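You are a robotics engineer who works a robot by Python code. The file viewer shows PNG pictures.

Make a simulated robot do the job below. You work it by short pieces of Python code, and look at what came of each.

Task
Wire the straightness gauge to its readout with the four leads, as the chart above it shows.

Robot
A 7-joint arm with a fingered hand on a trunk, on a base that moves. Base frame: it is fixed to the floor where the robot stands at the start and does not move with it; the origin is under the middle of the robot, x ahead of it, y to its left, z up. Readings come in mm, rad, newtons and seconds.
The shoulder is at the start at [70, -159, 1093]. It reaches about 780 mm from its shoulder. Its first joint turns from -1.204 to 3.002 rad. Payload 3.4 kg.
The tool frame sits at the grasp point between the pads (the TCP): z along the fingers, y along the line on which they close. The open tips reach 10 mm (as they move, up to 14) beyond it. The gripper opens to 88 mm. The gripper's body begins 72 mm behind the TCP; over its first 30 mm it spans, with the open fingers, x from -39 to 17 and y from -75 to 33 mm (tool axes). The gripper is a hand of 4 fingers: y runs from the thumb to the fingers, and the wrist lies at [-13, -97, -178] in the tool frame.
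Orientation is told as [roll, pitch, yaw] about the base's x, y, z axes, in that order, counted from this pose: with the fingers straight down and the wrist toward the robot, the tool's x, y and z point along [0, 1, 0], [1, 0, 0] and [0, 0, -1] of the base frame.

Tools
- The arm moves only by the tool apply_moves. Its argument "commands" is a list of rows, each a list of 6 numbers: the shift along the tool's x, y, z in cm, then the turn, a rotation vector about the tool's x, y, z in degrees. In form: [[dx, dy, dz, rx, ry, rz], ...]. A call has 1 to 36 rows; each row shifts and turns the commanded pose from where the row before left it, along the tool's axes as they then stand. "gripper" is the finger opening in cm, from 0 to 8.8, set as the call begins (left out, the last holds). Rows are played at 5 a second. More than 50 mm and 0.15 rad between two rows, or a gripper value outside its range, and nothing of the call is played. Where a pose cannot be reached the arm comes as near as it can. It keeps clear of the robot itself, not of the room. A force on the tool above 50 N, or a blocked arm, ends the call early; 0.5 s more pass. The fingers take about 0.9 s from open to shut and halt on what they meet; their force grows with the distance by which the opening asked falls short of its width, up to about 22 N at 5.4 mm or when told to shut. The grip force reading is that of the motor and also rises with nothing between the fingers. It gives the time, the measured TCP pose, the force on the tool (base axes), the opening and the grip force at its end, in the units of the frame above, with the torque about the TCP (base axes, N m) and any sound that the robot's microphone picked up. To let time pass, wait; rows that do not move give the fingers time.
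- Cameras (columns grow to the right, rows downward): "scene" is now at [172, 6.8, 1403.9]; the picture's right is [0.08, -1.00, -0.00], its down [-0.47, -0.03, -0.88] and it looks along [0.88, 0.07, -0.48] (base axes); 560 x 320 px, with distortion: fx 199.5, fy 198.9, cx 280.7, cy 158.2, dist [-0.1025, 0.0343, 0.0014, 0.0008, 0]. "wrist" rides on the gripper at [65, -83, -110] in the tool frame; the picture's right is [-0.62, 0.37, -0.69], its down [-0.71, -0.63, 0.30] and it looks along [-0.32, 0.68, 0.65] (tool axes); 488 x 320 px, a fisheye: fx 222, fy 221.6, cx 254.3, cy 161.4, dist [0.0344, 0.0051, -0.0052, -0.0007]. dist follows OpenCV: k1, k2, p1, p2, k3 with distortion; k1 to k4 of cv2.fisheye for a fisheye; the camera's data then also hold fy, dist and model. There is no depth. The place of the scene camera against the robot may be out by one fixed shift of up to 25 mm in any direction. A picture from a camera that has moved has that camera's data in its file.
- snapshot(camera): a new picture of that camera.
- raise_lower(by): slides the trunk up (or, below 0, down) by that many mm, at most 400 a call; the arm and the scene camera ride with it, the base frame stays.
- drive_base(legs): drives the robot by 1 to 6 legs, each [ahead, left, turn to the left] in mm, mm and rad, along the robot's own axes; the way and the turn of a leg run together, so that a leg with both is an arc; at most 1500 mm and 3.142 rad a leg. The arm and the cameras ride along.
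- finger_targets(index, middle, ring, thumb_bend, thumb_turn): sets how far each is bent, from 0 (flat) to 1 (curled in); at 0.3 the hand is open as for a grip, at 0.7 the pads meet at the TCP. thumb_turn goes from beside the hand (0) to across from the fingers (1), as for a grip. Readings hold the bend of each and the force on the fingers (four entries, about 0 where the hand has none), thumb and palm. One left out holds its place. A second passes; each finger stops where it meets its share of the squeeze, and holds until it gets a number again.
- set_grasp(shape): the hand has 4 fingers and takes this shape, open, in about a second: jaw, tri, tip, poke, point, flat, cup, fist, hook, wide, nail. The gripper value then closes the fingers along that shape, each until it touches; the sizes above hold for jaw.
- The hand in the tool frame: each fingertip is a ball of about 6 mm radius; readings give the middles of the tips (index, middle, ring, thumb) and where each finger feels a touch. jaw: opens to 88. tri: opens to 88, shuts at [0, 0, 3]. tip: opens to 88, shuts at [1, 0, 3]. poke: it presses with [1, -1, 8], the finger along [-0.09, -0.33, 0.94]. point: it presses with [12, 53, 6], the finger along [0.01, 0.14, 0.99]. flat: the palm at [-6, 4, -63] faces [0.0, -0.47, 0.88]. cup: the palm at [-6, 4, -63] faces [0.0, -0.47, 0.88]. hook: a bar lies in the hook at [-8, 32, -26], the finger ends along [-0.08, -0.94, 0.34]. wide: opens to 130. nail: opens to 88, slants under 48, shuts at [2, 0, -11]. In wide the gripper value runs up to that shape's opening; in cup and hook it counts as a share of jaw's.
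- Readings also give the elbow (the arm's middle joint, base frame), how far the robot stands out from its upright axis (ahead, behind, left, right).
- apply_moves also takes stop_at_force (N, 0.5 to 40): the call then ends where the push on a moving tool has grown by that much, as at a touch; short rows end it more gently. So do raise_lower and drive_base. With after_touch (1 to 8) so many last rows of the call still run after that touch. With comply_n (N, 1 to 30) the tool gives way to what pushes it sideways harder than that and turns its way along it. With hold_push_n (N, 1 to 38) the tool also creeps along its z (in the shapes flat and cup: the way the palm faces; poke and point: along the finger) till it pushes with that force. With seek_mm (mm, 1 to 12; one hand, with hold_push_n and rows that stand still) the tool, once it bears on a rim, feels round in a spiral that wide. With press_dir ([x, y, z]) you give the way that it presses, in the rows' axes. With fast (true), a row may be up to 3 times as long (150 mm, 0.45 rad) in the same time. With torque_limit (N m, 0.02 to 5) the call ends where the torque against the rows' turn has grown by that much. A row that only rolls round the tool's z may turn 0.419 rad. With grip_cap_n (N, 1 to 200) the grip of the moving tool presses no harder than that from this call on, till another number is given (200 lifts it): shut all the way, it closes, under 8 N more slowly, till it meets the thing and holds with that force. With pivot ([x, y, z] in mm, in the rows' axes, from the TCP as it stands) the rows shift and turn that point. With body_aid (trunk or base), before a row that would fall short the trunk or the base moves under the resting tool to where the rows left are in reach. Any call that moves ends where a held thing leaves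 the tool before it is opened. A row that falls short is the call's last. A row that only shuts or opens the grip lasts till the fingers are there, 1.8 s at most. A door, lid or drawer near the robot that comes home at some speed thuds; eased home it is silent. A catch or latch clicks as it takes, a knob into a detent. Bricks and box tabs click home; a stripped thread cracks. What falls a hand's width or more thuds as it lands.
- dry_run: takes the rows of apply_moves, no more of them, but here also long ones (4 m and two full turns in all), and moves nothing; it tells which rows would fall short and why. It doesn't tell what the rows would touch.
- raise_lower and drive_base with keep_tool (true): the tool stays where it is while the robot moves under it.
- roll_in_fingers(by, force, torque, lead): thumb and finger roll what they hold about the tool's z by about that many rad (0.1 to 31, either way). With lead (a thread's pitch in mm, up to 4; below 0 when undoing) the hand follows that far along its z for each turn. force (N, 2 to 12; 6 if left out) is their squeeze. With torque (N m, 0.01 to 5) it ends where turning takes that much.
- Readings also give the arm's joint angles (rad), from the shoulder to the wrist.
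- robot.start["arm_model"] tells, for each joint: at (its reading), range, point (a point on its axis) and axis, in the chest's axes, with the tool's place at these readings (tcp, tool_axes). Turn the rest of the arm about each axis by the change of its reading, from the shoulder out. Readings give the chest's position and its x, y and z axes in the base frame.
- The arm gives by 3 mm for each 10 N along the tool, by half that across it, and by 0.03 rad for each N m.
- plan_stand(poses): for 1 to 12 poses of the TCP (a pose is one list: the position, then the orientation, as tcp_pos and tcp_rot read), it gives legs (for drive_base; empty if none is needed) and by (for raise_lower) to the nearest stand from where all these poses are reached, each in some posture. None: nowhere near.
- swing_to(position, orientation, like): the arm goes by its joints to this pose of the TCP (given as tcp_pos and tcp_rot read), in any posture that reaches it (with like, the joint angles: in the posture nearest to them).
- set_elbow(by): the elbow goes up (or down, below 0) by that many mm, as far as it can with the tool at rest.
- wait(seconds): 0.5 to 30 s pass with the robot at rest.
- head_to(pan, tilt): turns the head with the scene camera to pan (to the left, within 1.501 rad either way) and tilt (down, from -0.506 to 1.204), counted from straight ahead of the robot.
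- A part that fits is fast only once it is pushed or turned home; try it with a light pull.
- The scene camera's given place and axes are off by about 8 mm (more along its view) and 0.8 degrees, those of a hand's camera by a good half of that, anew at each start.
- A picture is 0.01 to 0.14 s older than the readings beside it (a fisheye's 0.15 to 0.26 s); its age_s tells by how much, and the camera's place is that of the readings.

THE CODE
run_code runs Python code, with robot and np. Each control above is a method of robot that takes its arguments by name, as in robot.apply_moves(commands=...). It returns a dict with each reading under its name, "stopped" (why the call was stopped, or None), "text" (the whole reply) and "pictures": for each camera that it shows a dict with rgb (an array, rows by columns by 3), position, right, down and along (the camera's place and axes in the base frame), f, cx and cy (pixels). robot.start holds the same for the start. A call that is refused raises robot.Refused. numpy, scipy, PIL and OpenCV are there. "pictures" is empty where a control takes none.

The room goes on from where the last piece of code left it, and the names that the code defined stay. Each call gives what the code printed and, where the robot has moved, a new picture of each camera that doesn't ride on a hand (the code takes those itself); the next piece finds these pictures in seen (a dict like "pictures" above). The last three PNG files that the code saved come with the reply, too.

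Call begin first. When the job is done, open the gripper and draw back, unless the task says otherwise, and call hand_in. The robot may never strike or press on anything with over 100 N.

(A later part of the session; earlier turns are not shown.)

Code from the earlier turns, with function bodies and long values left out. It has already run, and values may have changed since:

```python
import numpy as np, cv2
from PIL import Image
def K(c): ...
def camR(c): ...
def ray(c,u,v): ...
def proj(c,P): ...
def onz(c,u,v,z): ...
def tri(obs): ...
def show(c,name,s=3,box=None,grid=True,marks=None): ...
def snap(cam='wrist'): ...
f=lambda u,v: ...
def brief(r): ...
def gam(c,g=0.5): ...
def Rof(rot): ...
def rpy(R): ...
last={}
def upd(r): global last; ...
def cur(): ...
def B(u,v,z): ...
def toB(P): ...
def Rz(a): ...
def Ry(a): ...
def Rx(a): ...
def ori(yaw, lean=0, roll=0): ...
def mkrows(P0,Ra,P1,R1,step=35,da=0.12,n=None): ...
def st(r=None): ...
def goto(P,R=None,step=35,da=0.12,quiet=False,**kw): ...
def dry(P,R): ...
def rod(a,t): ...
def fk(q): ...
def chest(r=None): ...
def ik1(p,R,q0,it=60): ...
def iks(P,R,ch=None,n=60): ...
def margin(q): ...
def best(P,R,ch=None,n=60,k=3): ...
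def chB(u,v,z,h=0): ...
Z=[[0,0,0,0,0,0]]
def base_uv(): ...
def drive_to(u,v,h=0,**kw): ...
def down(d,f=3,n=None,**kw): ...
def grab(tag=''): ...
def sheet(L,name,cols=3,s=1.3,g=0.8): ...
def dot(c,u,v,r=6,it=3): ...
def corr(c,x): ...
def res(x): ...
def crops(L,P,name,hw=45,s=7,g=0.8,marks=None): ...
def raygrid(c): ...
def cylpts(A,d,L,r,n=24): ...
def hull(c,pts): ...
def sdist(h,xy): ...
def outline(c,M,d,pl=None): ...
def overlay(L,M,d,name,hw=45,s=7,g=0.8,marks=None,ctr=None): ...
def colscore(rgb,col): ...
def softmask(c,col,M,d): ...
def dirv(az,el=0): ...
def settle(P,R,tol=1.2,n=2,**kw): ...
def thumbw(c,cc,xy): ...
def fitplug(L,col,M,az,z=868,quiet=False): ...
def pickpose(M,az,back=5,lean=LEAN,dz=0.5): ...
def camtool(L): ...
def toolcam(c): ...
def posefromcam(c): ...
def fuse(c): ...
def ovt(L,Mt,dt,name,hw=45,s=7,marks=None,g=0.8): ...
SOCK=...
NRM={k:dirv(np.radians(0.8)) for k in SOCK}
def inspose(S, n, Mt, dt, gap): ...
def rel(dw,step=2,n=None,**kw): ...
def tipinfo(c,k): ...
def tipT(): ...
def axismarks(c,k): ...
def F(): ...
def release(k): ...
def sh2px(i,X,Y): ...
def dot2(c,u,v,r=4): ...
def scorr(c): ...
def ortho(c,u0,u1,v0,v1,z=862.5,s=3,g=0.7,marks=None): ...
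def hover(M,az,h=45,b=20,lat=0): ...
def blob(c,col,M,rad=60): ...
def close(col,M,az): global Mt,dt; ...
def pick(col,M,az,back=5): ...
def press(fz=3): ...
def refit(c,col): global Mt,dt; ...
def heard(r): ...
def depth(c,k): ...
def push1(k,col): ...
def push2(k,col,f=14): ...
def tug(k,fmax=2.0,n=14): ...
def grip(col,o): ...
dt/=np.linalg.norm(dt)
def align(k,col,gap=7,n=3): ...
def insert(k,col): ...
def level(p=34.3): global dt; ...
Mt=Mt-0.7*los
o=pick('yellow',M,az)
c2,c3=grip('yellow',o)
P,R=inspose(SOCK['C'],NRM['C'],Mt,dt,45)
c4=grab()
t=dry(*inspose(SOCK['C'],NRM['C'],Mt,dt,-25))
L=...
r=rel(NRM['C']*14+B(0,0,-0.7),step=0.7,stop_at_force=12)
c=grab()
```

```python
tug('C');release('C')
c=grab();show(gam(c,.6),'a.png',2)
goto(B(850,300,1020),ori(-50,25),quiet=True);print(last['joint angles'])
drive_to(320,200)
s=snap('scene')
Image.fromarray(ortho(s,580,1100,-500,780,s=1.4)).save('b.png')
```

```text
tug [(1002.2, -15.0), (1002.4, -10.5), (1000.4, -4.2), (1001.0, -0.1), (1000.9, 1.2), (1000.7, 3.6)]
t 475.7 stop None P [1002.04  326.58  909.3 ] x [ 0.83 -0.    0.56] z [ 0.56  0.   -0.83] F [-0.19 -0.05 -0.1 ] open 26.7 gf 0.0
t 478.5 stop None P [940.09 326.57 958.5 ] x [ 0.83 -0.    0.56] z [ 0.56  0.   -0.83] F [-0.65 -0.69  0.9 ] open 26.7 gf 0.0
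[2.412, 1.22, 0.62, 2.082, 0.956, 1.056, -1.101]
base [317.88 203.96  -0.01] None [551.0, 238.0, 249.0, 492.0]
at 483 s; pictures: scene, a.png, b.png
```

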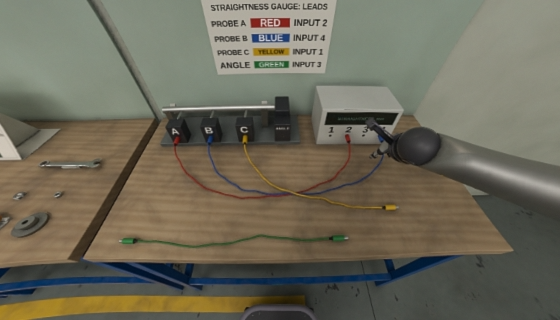

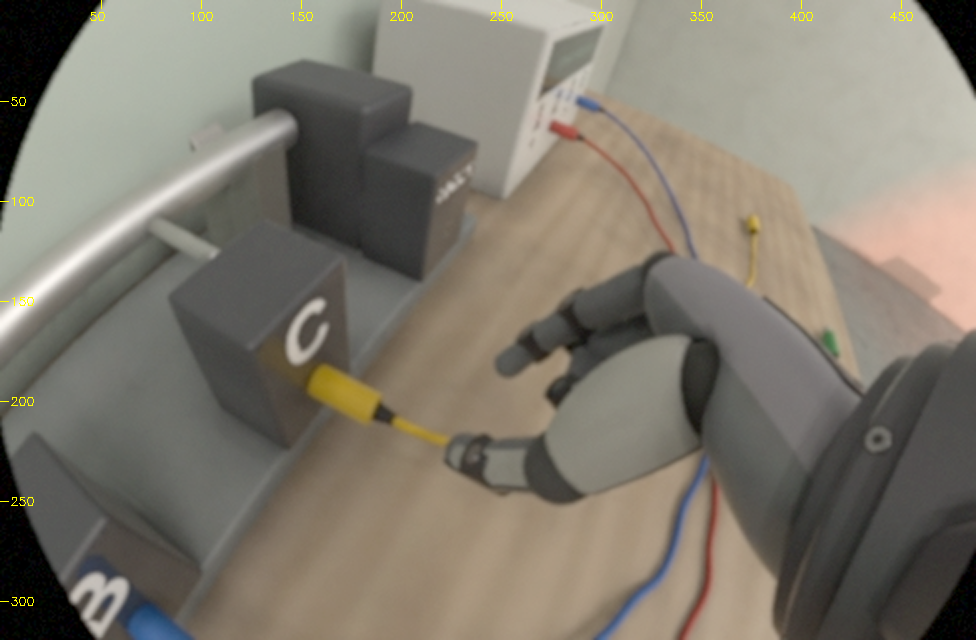

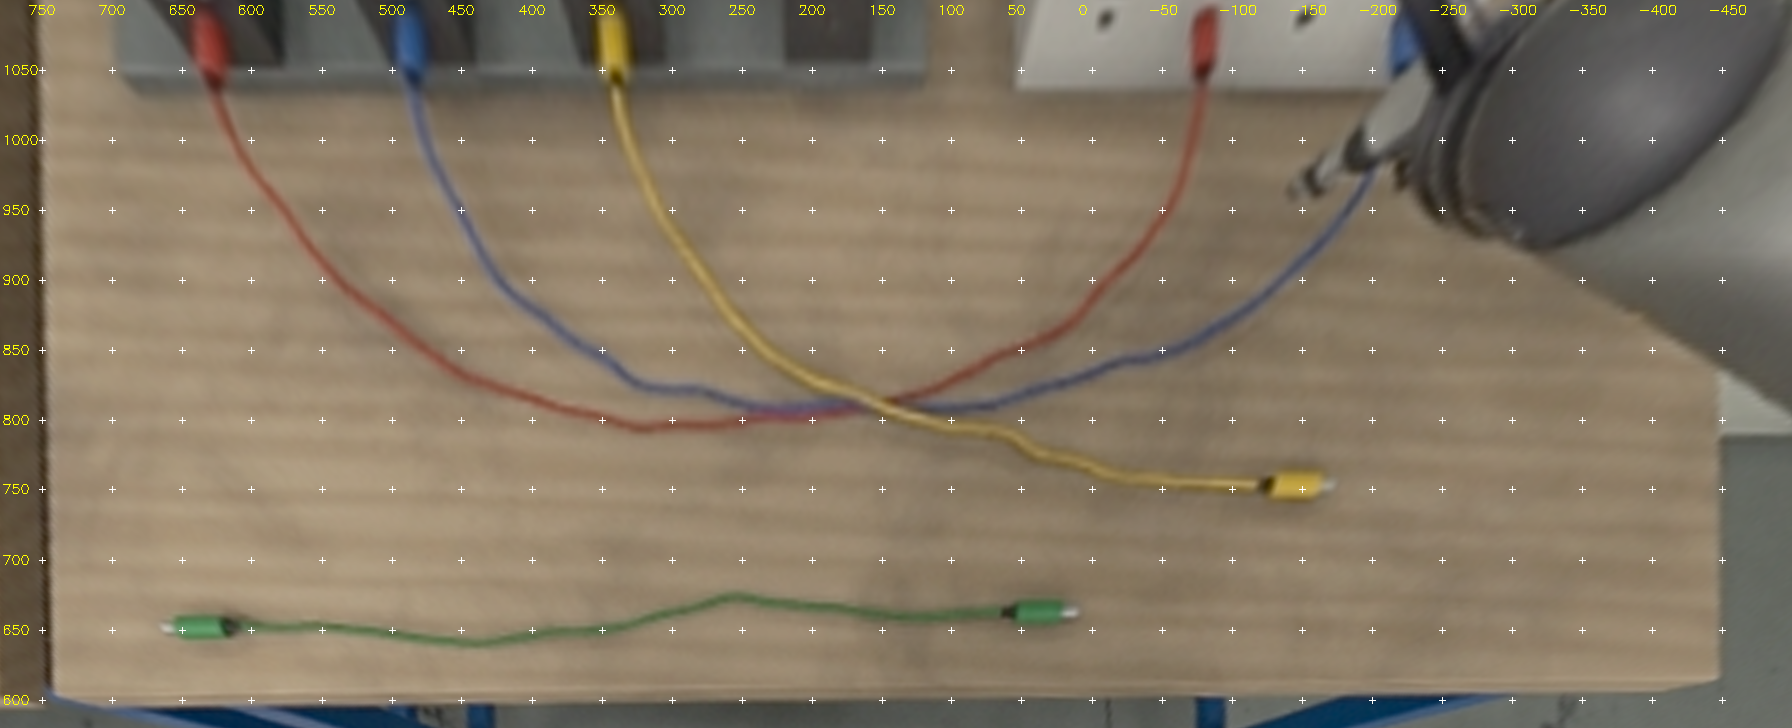

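```python
drive_to(325,215)
upd(robot.apply_moves(commands=Z*3,gripper=3.0))
M=B(746,-141,868);az=np.radians(-90)
for P,R in [(B(830,-80,1010),ori(-100,30)),(B(765,-100,960),ori(-160,35))]:
    t=dry(P,R)
    if 'every row' not in t: print(t); break
    goto(P,R); print(last['joint angles'])
c=hover(M,az,h=50,b=40)
M=blob(c,'yellow',M);M,az=fitplug([c],'yellow',M,az)
show(gam(c,.7),'b.png',2)
o=pick('yellow',M,az)
if o: overlay(list(o[:2]),o[2],dirv(o[3]),'a.png',hw=60,s=6)
```

```text
base [325.24 216.03  -0.01] None [551.0, 244.0, 258.0, 491.0]
t 487.5 stop None P [ 828.33  -80.41 1010.2 ] x [ 0.85 -0.15  0.5 ] z [ 0.5  -0.09 -0.86] F [ 0.2  -0.36 -0.2 ] open 27.5 gf 0.1
   err 1.7 mm 0.3 deg
[2.231, 0.908, 0.712, 2.011, 1.108, 1.574, -0.187]
t 489.8 stop None P [767.29 -99.93 959.9 ] x [ 0.29 -0.77  0.57] z [ 0.19 -0.54 -0.82] F [-0.26 -0.17  0.  ] open 27.5 gf 0.1
   err 2.3 mm 0.5 deg
[2.061, 0.592, 0.585, 1.635, 1.78, 1.738, 0.592]
[1.911, 0.59, 0.6, 1.457, 1.96, 1.731, 0.775]
plug [ 748.93 -142.03  868.01] az -88.8 cost 15.5
[1.852, 0.578, 0.588, 1.398, 1.93, 1.696, 0.737]
plug [ 749.72 -140.92  867.99] az -89.8 cost 16.9
plug [ 748.78 -140.88  868.06] az -88.2 cost 17.7
t 498.0 stop stopped in row 11: the force on the tool changed by as much as was asked; the commanded pose now lies on the row's line, as far along as the tool got P [ 750.72 -134.71  871.1 ] x [ 0.   -0.82  0.58] z [-0.   -0.58 -0.82] F [-0.07 -0.12  0.8 ] open 28.0 gf 0.0
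plug [ 750.04 -141.54  868.11] az -91.9 cost 34.4
before close: plug in tool [ 4.6  -0.15  4.7 ] [0.82 0.03 0.58] z 870.2146918177693 [None, None, None, [-5.3, -24.0, 9.8]]
at 499 s; pictures: scene, b.png, a.png
```

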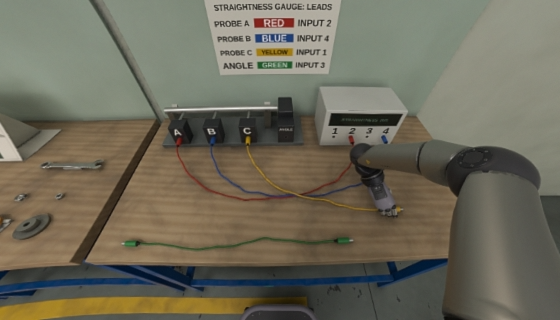

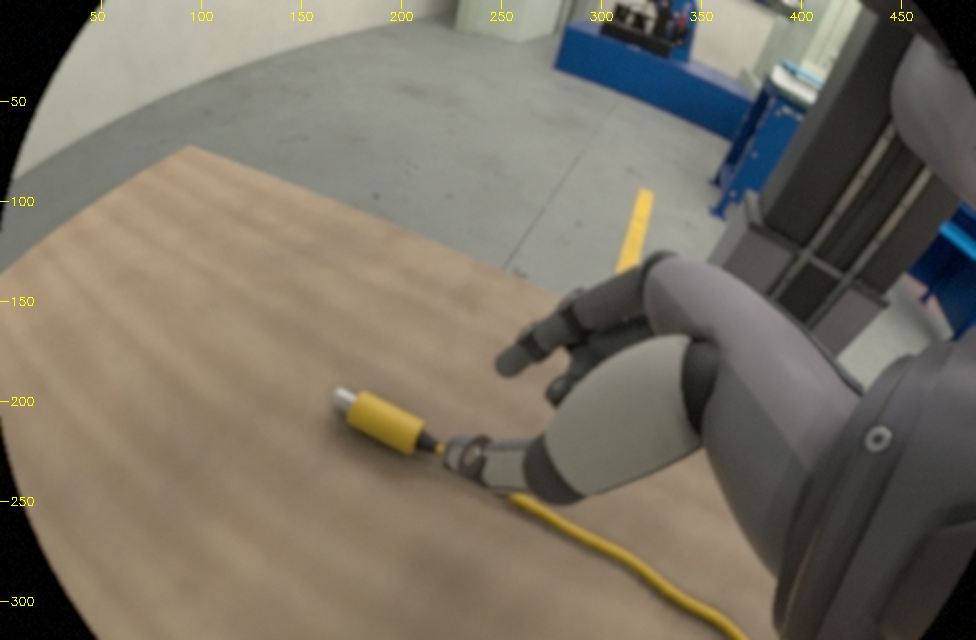

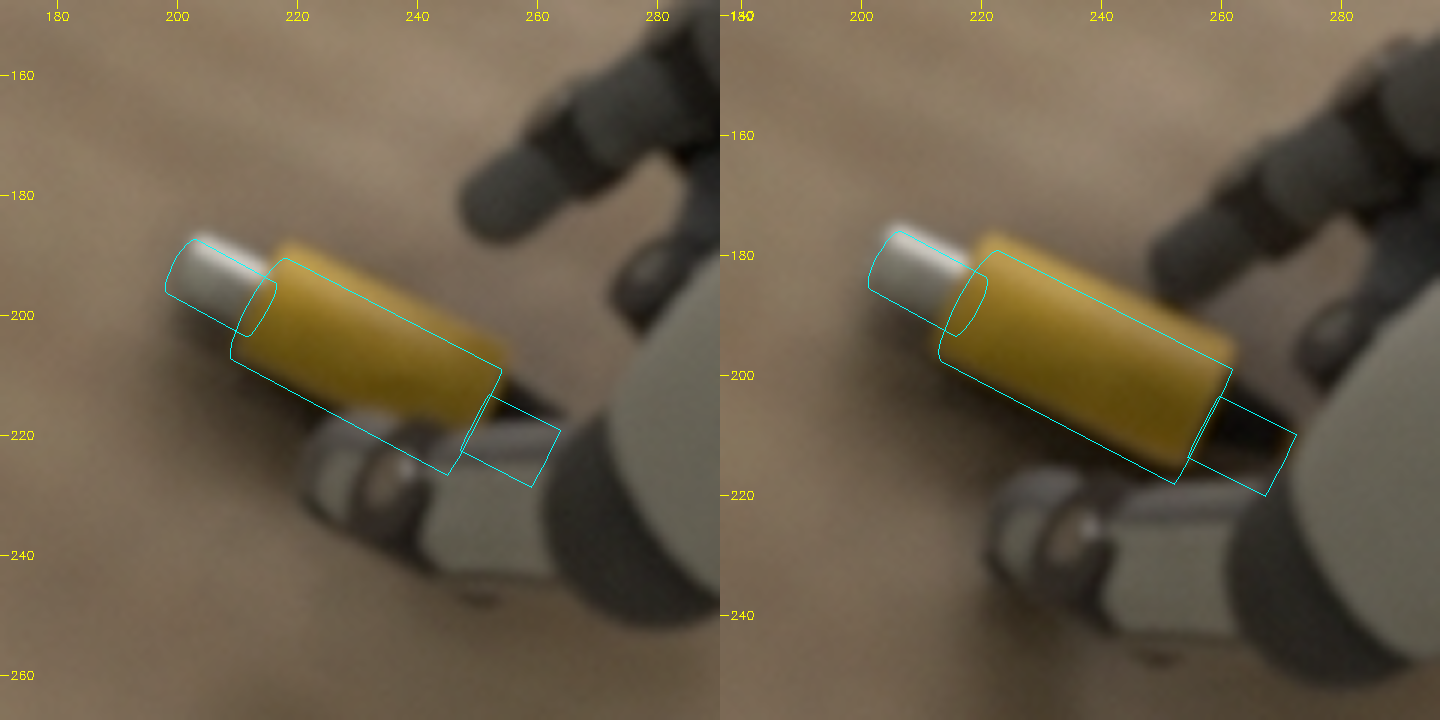

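```python
c2,c3=grip('yellow',o)
rel(B(0,8,55),step=10)
P,R=inspose(SOCK[1],NRM[1],Mt,dt,45)
for P_,R_ in [(B(850,-70,950),ori(-148,35)),(P+[0,0,25],R)]:
    t=dry(P_,R_)
    if 'every row' not in t: print(t); break
    goto(P_,R_,step=12,da=0.08); print(last['joint angles'])
print(dry(*inspose(SOCK[1],NRM[1],Mt,dt,-30)))
c4=grab();refit(c4,'yellow');print(c4['tips'])
ovt([c2,c4],Mt,dt,'a.png',hw=70,s=6,marks=np.array([SOCK[1]]),g=.6)
```

```text
pressed 871.0 [-0.82, -0.25, 2.63] [[-5.3, 17.7, 10.6], None, None, [-3.3, -19.6, 10.6]] [0.5, 0.0, 0.0, 0.0, 2.2, 0.1]
9.6 [11.7, 0.0, 0.1, 0.1, 11.0, 0.0] [[0.0, 10.2, 2.4], [-6.9, -3.4, -47.6], [-21.4, -6.3, -52.1], [0.5, -12.7, 2.1]] [0.4, -0.4, 2.4]
plug [ 752.23 -140.61  868.04] az -92.1 cost 30.9
in tool [ 4.9  -2.98  3.95] [0.82 0.04 0.57] off pinch [ 0.8  -1.91 -1.01] along sight -2.09
[[-0.2, 7.9, 3.7], None, None, [0.7, -9.1, 3.1]] 10.3 [0.08, -0.29, 1.61]
refit along -0.1 across 1.9 turn -4.6 deg [ 4.99 -0.79  3.82] [ 0.79 -0.03  0.61] cost 21.0
[[0.4, 7.2, 2.2], None, None, [0.1, -8.0, 1.5]] 10.2 9.9
t 509.6 stop None P [850.29 -69.55 948.7 ] x [ 0.44 -0.69  0.57] z [ 0.3  -0.49 -0.82] F [ 0.37 -0.21  0.1 ] open 9.9 gf 10.3
   err 1.4 mm 0.2 deg
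[1.92, 0.382, 0.628, 1.321, 1.717, 1.677, 0.346]
t 512.7 stop None P [950.1    5.29 934.6 ] x [ 0.8  -0.02  0.61] z [ 0.61 -0.01 -0.8 ] F [0.09 0.44 0.1 ] open 9.5 gf 9.9
   err 2.2 mm 0.5 deg
[1.974, 0.339, 0.559, 1.515, 1.168, 1.154, -0.005]
every row is in reach
fingertips at the last pose, as now bent (base frame): [[991.0, -263.0, 910.0], [957.0, -241.0, 946.0], [944.0, -235.0, 942.0], [997.0, -241.0, 910.0]]
refit along 0.5 across -0.4 turn 2.4 deg [ 5.27 -1.13  4.3 ] [0.81 0.01 0.59] cost 2.9
[[  0.5   9.6   2.8]
 [ -7.8  -2.2 -49.1]
 [-20.5  -4.7 -55. ]
 [  0.8 -12.7   3.6]]
at 513 s; pictures: scene, a.png
```

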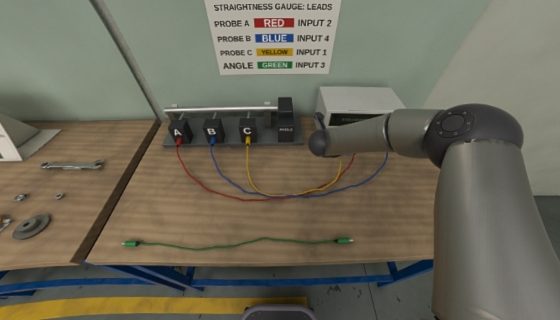

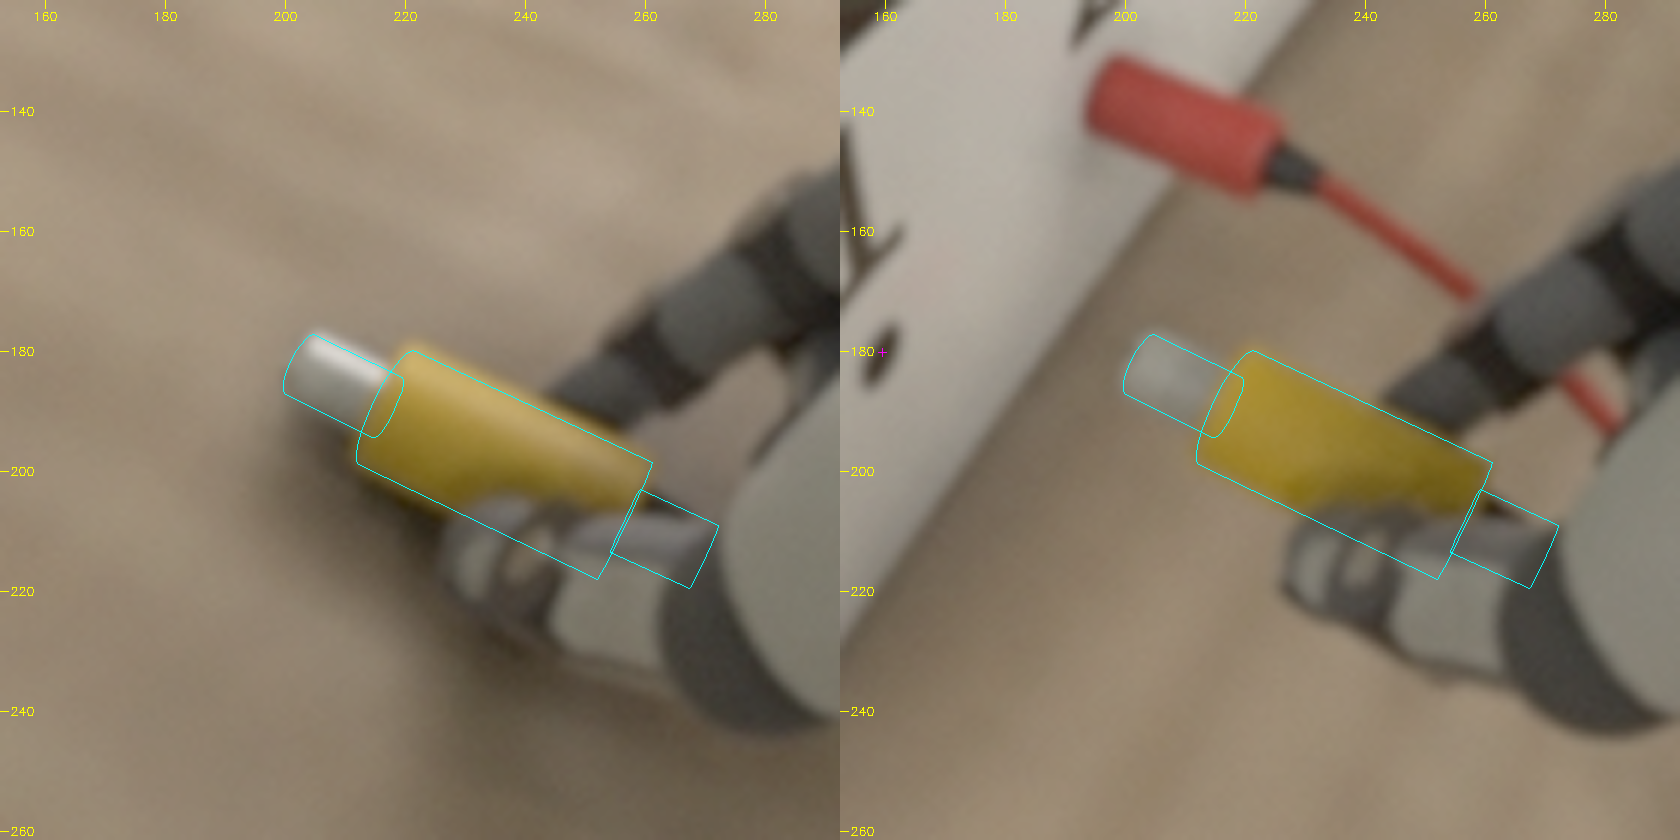

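```python
level(34.7)
L=insert(1,'yellow')
```

```text
levelled [ 0.82 -0.01  0.57]
refit along 0.2 across 0.0 turn 0.8 deg [ 5.45 -1.1   4.4 ] [ 0.83 -0.    0.56] cost 5.7
refit along 0.0 across 0.0 turn 0.0 deg [ 5.49 -1.08  4.41] [ 0.83 -0.    0.56] cost 8.6
refit along 0.1 across 0.1 turn -0.2 deg [ 5.64 -1.01  4.46] [ 0.83 -0.    0.56] cost 13.3
lateral errs [[0.5, 1.0], [1.2, 1.5], [1.0, 0.6]] gap 7.1 dir [1.   0.   0.01]
refit along -0.0 across 0.0 turn -0.2 deg [ 5.63 -1.01  4.45] [ 0.82 -0.    0.57] cost 14.2
tip-socket [-5.86 -0.58 -0.46] dir [1.   0.01 0.01]
[] stopped in row 12: the force on the tool changed by as much as was asked; the commanded pose now lies on the row's line, as far along as the tool got
t 522.0 stop None P [998.11   6.38 911.6 ] x [0.82 0.   0.57] z [ 0.57  0.   -0.82] F [-2.7  -1.13 -1.8 ] open 8.3 gf 22.1
tip-socket [ 5.79 -0.25  1.26] dir [1.   0.01 0.01]
['heard: snap'] stopped in row 16: the force on the tool changed by as much as was asked; the commanded pose now lies on the row's line, as far along as the tool got
t 526.4 stop None P [1005.1     6.15  912.3 ] x [0.82 0.01 0.57] z [ 0.57 -0.01 -0.82] F [-9.2   0.37  1.8 ] open 8.6 gf 22.3
tip-socket [13.33 -0.53  1.36] dir [1.   0.01 0.01]
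at 526 s; pictures: scene, a.png
```

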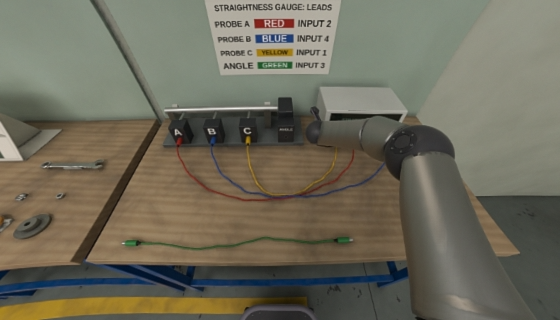

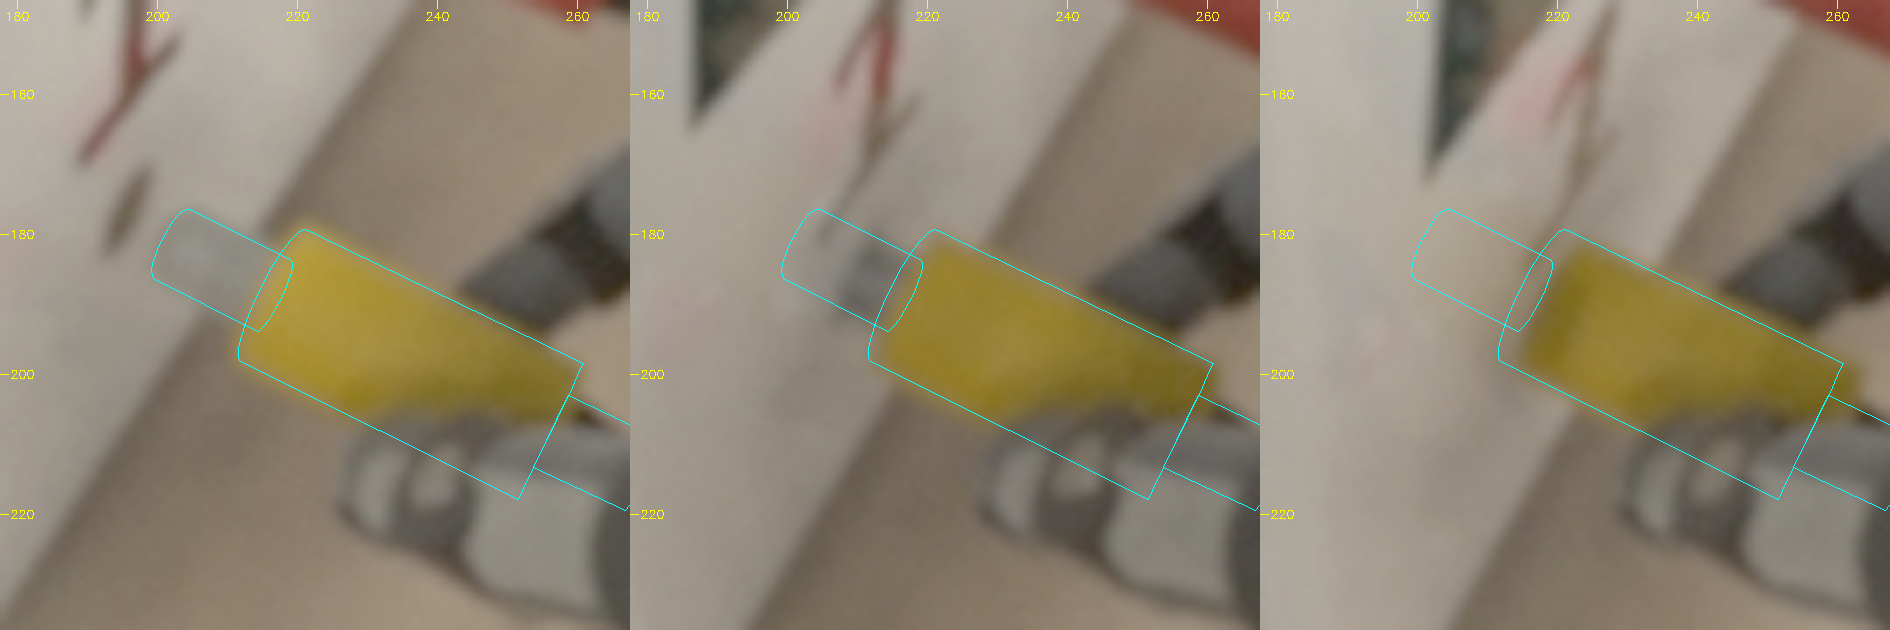

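```python
tug(1);release(1)
c=grab();show(gam(c,.6),'c.png',2)
goto(B(850,-50,1020),ori(-90,30),quiet=True);print(last['joint angles'])
drive_to(270,380)
upd(robot.apply_moves(commands=Z*3,gripper=3.0))
M=B(655,36,868);az=np.radians(-90)
for P,R in [(B(690,75,960),ori(-160,35))]:
    t=dry(P,R)
    if 'every row' not in t: print(t); break
    goto(P,R); print(last['joint angles'])
c=hover(M,az,h=50,b=40)
M=blob(c,'green',M);M,az=fitplug([c],'green',M,az)
show(gam(c,.7),'b.png',2)
o=pick('green',M,az)
if o: overlay(list(o[:2]),o[2],dirv(o[3]),'a.png',hw=60,s=6)
```

```text
tug [(1005.4, -4.1), (1002.9, 0.6), (1002.7, 2.7)]
t 532.2 stop None P [1004.21    7.16  911.3 ] x [0.82 0.01 0.57] z [ 0.57 -0.   -0.82] F [-0.17 -0.15  0.2 ] open 28.0 gf 0.1
t 535.0 stop None P [942.62   5.39 960.3 ] x [0.82 0.01 0.57] z [ 0.57 -0.   -0.82] F [-0.12  0.07 -0.7 ] open 28.0 gf 0.0
[2.442, 0.648, 0.438, 2.009, 1.236, 1.253, -0.194]
base [269.59 382.65  -0.01] None [538.0, 259.0, 252.0, 393.0]
t 542.3 stop None P [690.75  74.92 960.2 ] x [ 0.28 -0.77  0.57] z [ 0.19 -0.54 -0.82] F [-0.61 -0.06 -0.4 ] open 28.0 gf 0.1
   err 0.8 mm 0.2 deg
[2.149, 0.538, 0.478, 1.742, 1.862, 1.649, 0.649]
[2.025, 0.567, 0.475, 1.649, 2.037, 1.628, 0.859]
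plug [658.37  38.22 868.  ] az -88.5 cost 10.7
[1.962, 0.555, 0.463, 1.6, 2.004, 1.592, 0.836]
plug [658.51  38.   867.97] az -88.6 cost 11.3
plug [656.96  37.72 868.02] az -89.4 cost 12.1
t 550.8 stop stopped in row 12: the force on the tool changed by as much as was asked; the commanded pose now lies on the row's line, as far along as the tool got P [657.63  44.05 870.1 ] x [ 0.02 -0.82  0.57] z [ 0.02 -0.57 -0.82] F [-1.09  0.23  0.  ] open 31.1 gf 0.1
plug [657.2   37.53 868.09] az -88.3 cost 20.5
before close: plug in tool [4.67 0.87 4.49] [0.82 0.   0.57] z 869.7047826842161 [None, None, None, [-4.1, -22.5, 10.0]]
at 551 s; pictures: scene, c.png, b.png, a.png
```

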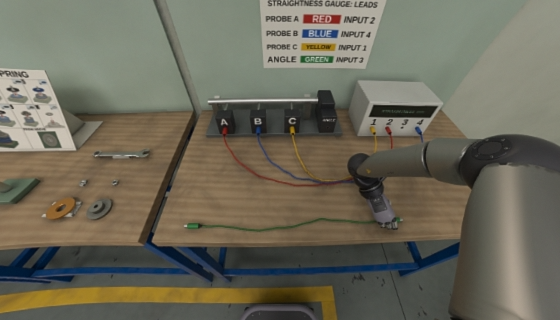

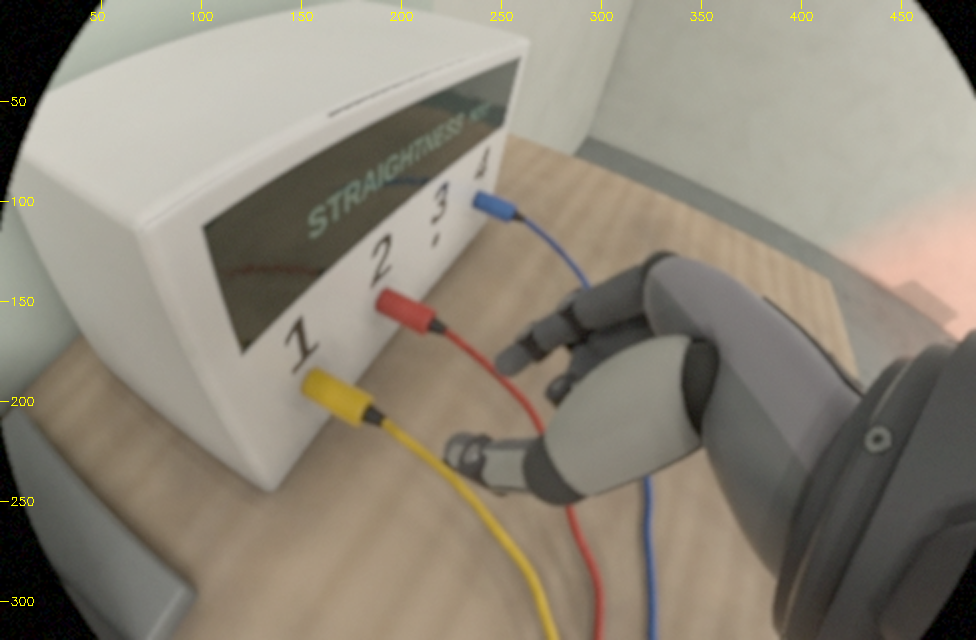

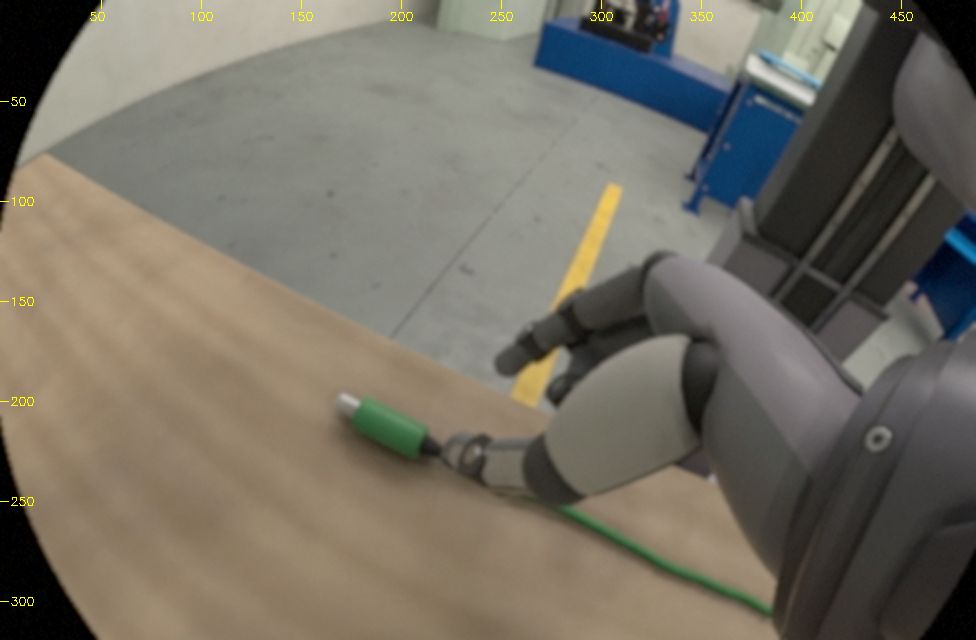

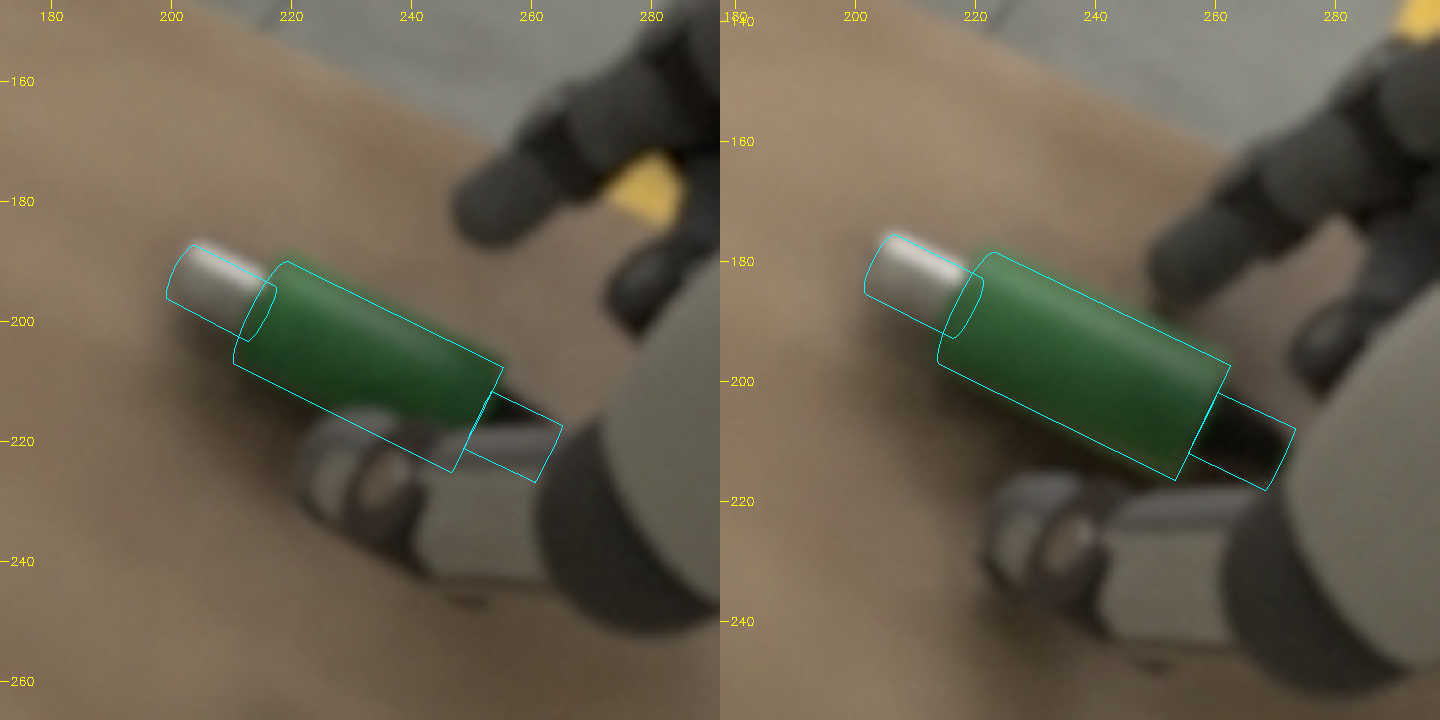

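```python
c2,c3=grip('green',o)
rel(B(10,0,55),step=10)
P_,R_=B(770,-50,950),ori(-160,35)
t=dry(P_,R_);print(t)
if 'every row' in t:
    goto(P_,R_,step=12,da=0.08); print(last['joint angles'])
    drive_to(325,130,keep_tool=True);st();print(last['joint angles'])
c4=grab();refit(c4,'green')
ovt([c2,c4],Mt,dt,'a.png',hw=50,s=7,g=.6)
```

```text
pressed 870.2 [-0.37, 0.13, 4.07] [[-5.1, 16.9, 9.2], None, None, [-5.1, -19.3, 9.7]] [1.0, 0.1, 0.1, 0.0, 4.0, 0.1]
9.9 [23.8, 0.1, 0.0, 0.0, 22.4, 0.1] [[0.6, 9.6, 3.4], [-6.5, -2.7, -46.2], [-21.3, -6.8, -51.7], [1.7, -10.7, 1.2]] [0.8, 0.3, 3.3]
plug [657.37  36.8  867.96] az -85.3 cost 24.5
in tool [5.68 0.27 4.67] [ 0.82 -0.05  0.57] off pinch [ 0.41  1.08 -0.49] along sight 0.08
[[-0.1, 8.5, 2.9], None, None, [0.8, -7.9, 2.3]] 21.6 [0.69, 0.27, 2.97]
refit along 0.4 across 1.3 turn 4.2 deg [6.45 1.32 4.28] [0.84 0.01 0.54] cost 22.7
[[1.0, 8.1, 2.5], None, None, [1.6, -7.2, 1.8]] 9.7 12.2
every row is in reach
fingertips at the last pose, as now bent (base frame): [[721.0, -249.0, 948.0], [731.0, -212.0, 986.0], [731.0, -197.0, 984.0], [744.0, -247.0, 949.0]]
t 563.9 stop None P [770.48 -52.04 951.3 ] x [ 0.28 -0.77  0.57] z [ 0.19 -0.54 -0.82] F [ 1.19  0.21 -0.3 ] open 12.0 gf 9.8
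   err 2.5 mm 0.1 deg
[1.953, 0.562, 0.41, 1.155, 1.768, 1.581, 0.175]
base [322.39 125.72  -0.01] None [559.0, 257.0, 250.0, 276.0]
t 569.9 stop None P [769.28 -56.9  950.6 ] x [ 0.28 -0.77  0.57] z [ 0.19 -0.54 -0.82] F [ 0.14  0.24 -0.5 ] open 12.0 gf 10.2
[1.983, 0.222, 0.663, 1.518, 2.065, 1.723, 0.764]
refit along -0.9 across -1.9 turn -4.3 deg [ 5.15 -0.27  4.72] [ 0.82 -0.05  0.57] cost 16.9
at 571 s; pictures: scene, a.png
```

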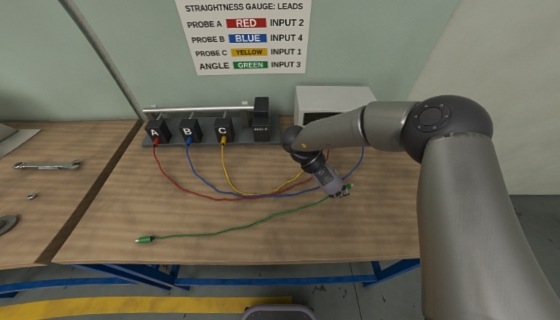

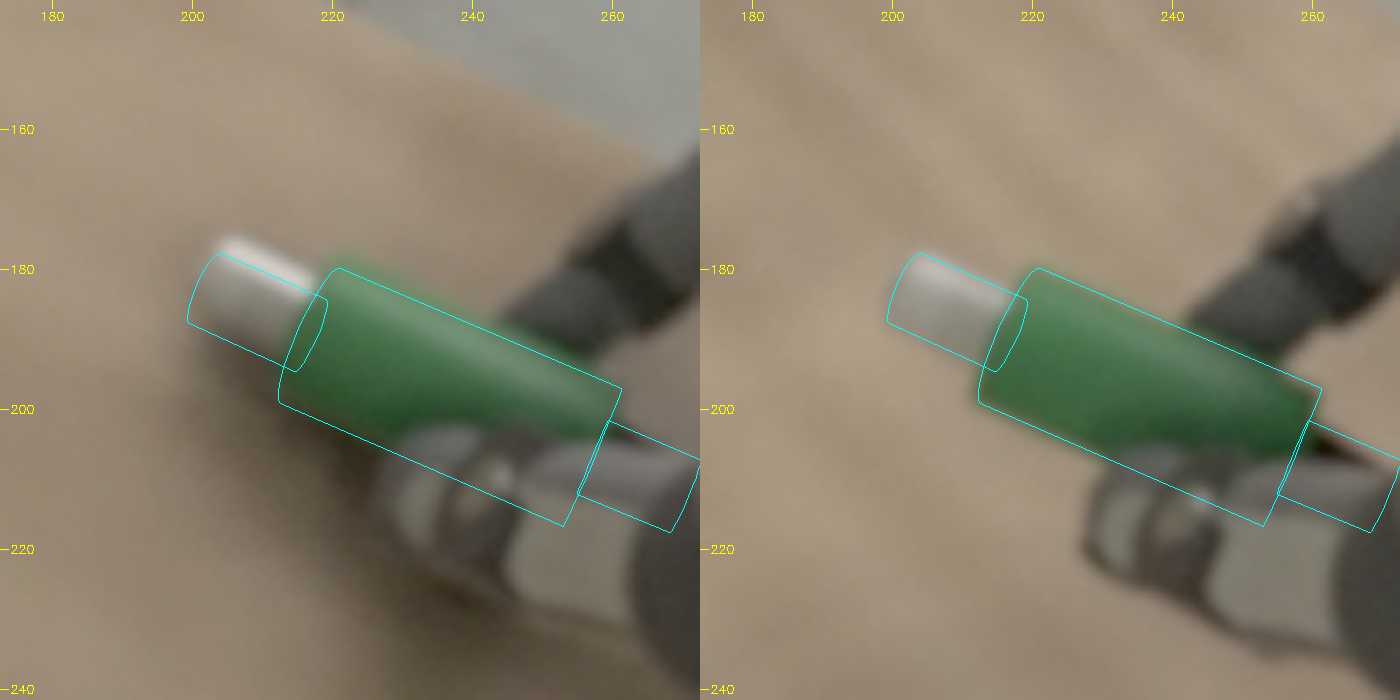

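```python
level(34.7)
P,R=inspose(SOCK[3],NRM[3],Mt,dt,45)
for P_,R_ in [(B(860,-120,955),ori(-130,35)),(P+[0,0,25],R)]:
    t=dry(P_,R_)
    if 'every row' not in t: print(t); break
    goto(P_,R_,step=12,da=0.08); print(last['joint angles'])
print(dry(*inspose(SOCK[3],NRM[3],Mt,dt,-30)))
c4=grab();refit(c4,'green');print(c4['tips'])
ovt([c4],Mt,dt,'a.png',hw=70,s=6,marks=np.array([SOCK[3]]),g=.6);show(gam(c4,.7),'b.png',2)
```

```text
levelled [ 0.82 -0.06  0.57]
t 573.0 stop None P [ 859.69 -119.3   955.3 ] x [ 0.63 -0.53  0.57] z [ 0.44 -0.37 -0.82] F [ 0.24 -0.14 -0.4 ] open 12.1 gf 10.0
   err 0.8 mm 0.2 deg
[2.032, 0.297, 0.555, 1.508, 1.656, 1.518, 0.279]
t 575.3 stop None P [ 950.88 -121.92  934.9 ] x [ 0.82 -0.03  0.57] z [ 0.57 -0.03 -0.82] F [-0.13  0.48 -1.3 ] open 12.1 gf 9.5
   err 1.8 mm 0.6 deg
[2.004, 0.353, 0.471, 1.463, 1.25, 1.073, -0.11]
every row is in reach
fingertips at the last pose, as now bent (base frame): [[959.0, -389.0, 911.0], [928.0, -367.0, 949.0], [914.0, -361.0, 947.0], [967.0, -368.0, 911.0]]
refit along 0.6 across 0.7 turn 6.7 deg [5.88 0.27 4.75] [0.86 0.04 0.51] cost 12.2
[[  1.3  10.3   3.5]
 [ -7.1  -2.4 -49.2]
 [-20.6  -2.9 -56.4]
 [  2.3 -12.7   3.2]]
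at 576 s; pictures: scene, a.png, b.png
```

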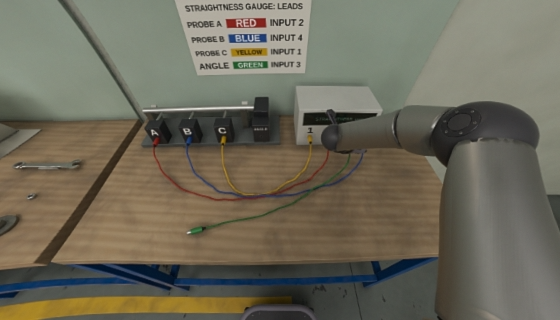

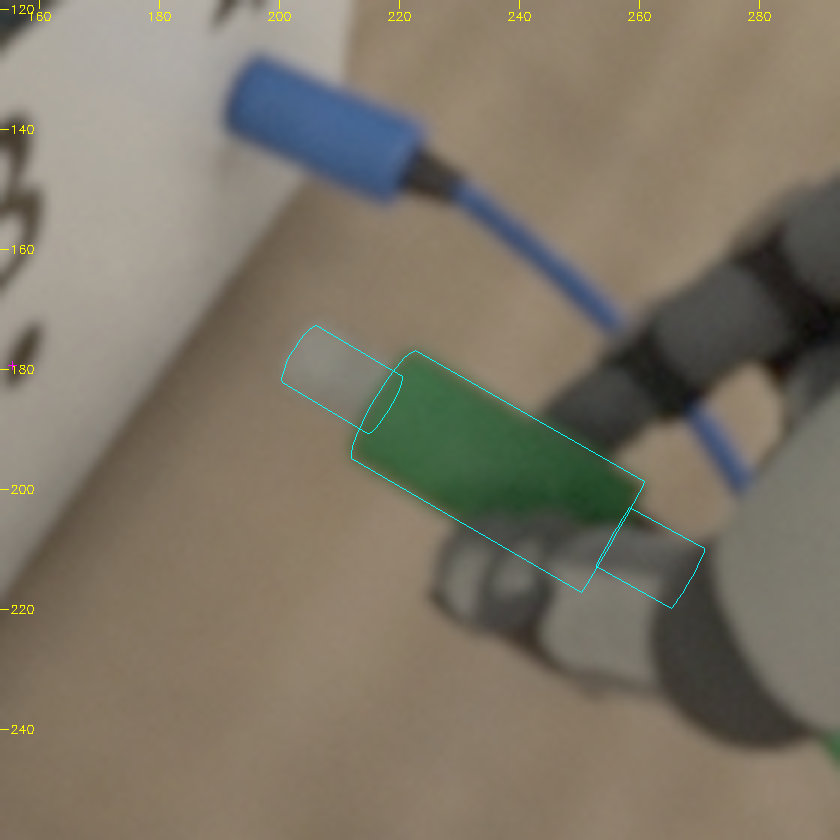

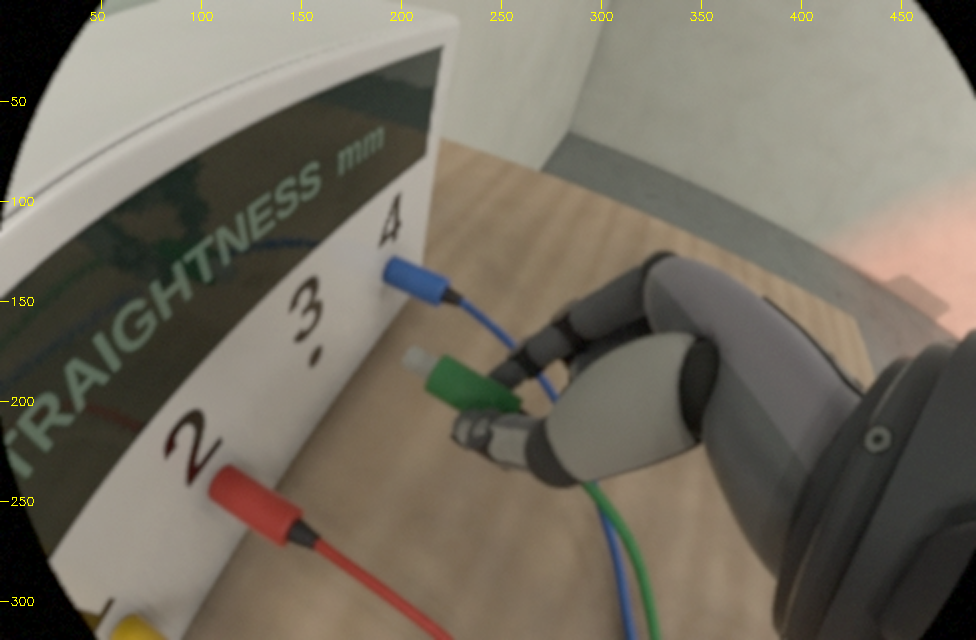

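```python
level(34)
P,R=inspose(SOCK[3],NRM[3],Mt,dt,25);goto(P,R,step=8,quiet=True)
c=grab();refit(c,'green');level(34)
L=insert(3,'green')
```

```text
levelled [0.83 0.07 0.56]
refit along -0.8 across -0.4 turn -2.9 deg [ 5.13 -0.13  4.52] [0.81 0.03 0.58] cost 9.8
levelled [0.83 0.01 0.56]
refit along 0.5 across 0.2 turn 1.7 deg [5.62 0.07 4.69] [0.84 0.04 0.54] cost 7.9
refit along -0.1 across -0.1 turn 0.6 deg [ 5.5  -0.04  4.7 ] [0.84 0.05 0.54] cost 6.4
refit along 0.0 across -0.0 turn 0.4 deg [ 5.52 -0.05  4.72] [0.84 0.05 0.54] cost 5.4
lateral errs [[-0.6, -1.7], [-1.4, -1.3], [-0.7, -1.3]] gap 6.7 dir [ 1.   -0.02  0.02]
refit along 0.1 across 0.3 turn -0.4 deg [5.67 0.24 4.59] [0.84 0.05 0.54] cost 6.2
tip-socket [-7.42 -0.22 -0.21] dir [ 1.   -0.02  0.02]
[] stopped in row 9: the force on the tool changed by as much as was asked; the commanded pose now lies on the row's line, as far along as the tool got
t 585.6 stop None P [ 993.73 -120.85  911.7 ] x [0.83 0.02 0.56] z [ 0.56  0.01 -0.83] F [-3.03 -0.28 -0.7 ] open 10.3 gf 21.1
tip-socket [-0.44 -0.01  0.65] dir [ 1.   -0.02  0.02]
at 586 s; pictures: scene, a.png
```

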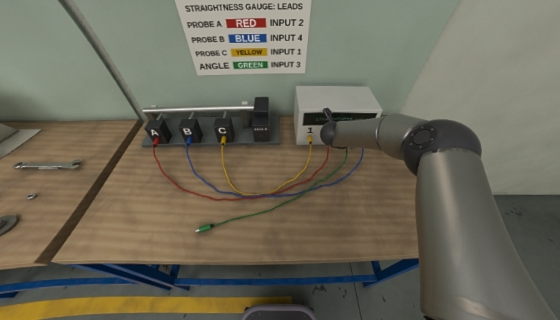

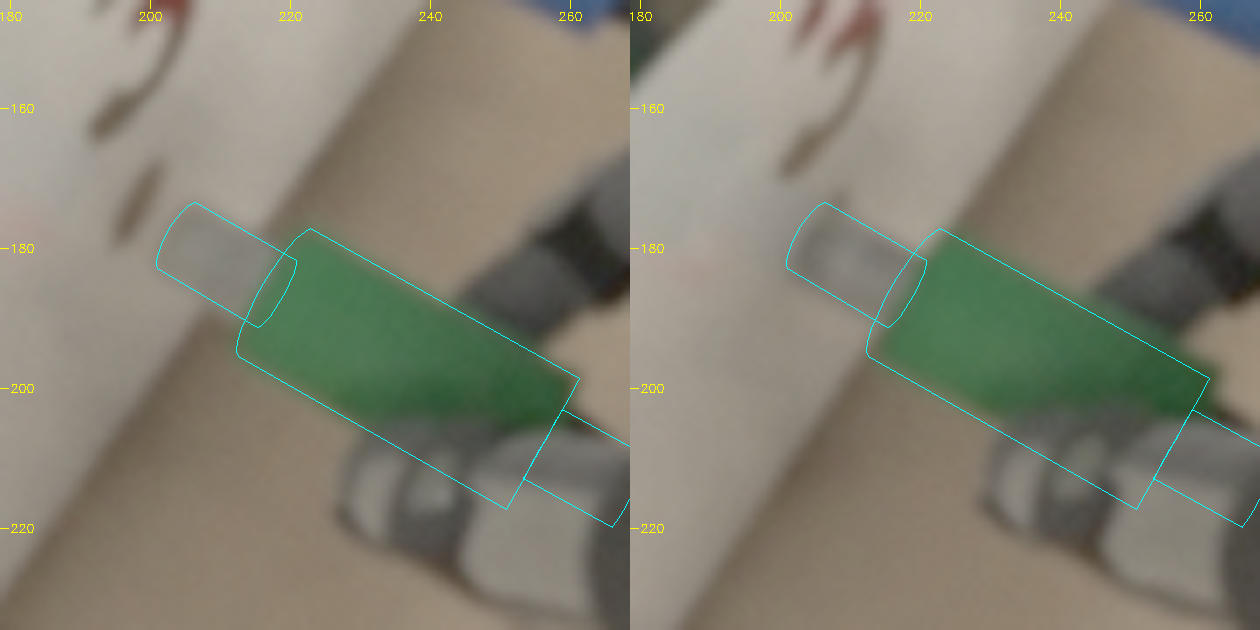

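```python
rel(-NRM[3]*5,step=2);rel(B(0,-1.4,0.3))
c6=grab();refit(c6,'green');tipinfo(c6,3)
c7=push1(3,'green');L=[c6,c7]
if depth(c7,3)>3.5: L.append(push2(3,'green'))
ovt(L,Mt,dt,'a.png',hw=45,s=7,g=.6)
```

```text
refit along -0.1 across 0.1 turn 1.3 deg [5.57 0.29 4.49] [0.85 0.07 0.53] cost 5.9
tip-socket [-4.09 -2.38  1.24] dir [ 1.   -0.04  0.03]
[] stopped in row 7: the force on the tool changed by as much as was asked; the commanded pose now lies on the row's line, as far along as the tool got
t 590.2 stop None P [ 995.44 -122.26  910.4 ] x [0.83 0.02 0.55] z [ 0.55  0.01 -0.83] F [-1.87  0.02 -0.2 ] open 9.5 gf 21.8
tip-socket [ 0.62 -1.47  0.39] dir [ 1.   -0.04  0.03]
at 590 s; pictures: scene, a.png
```

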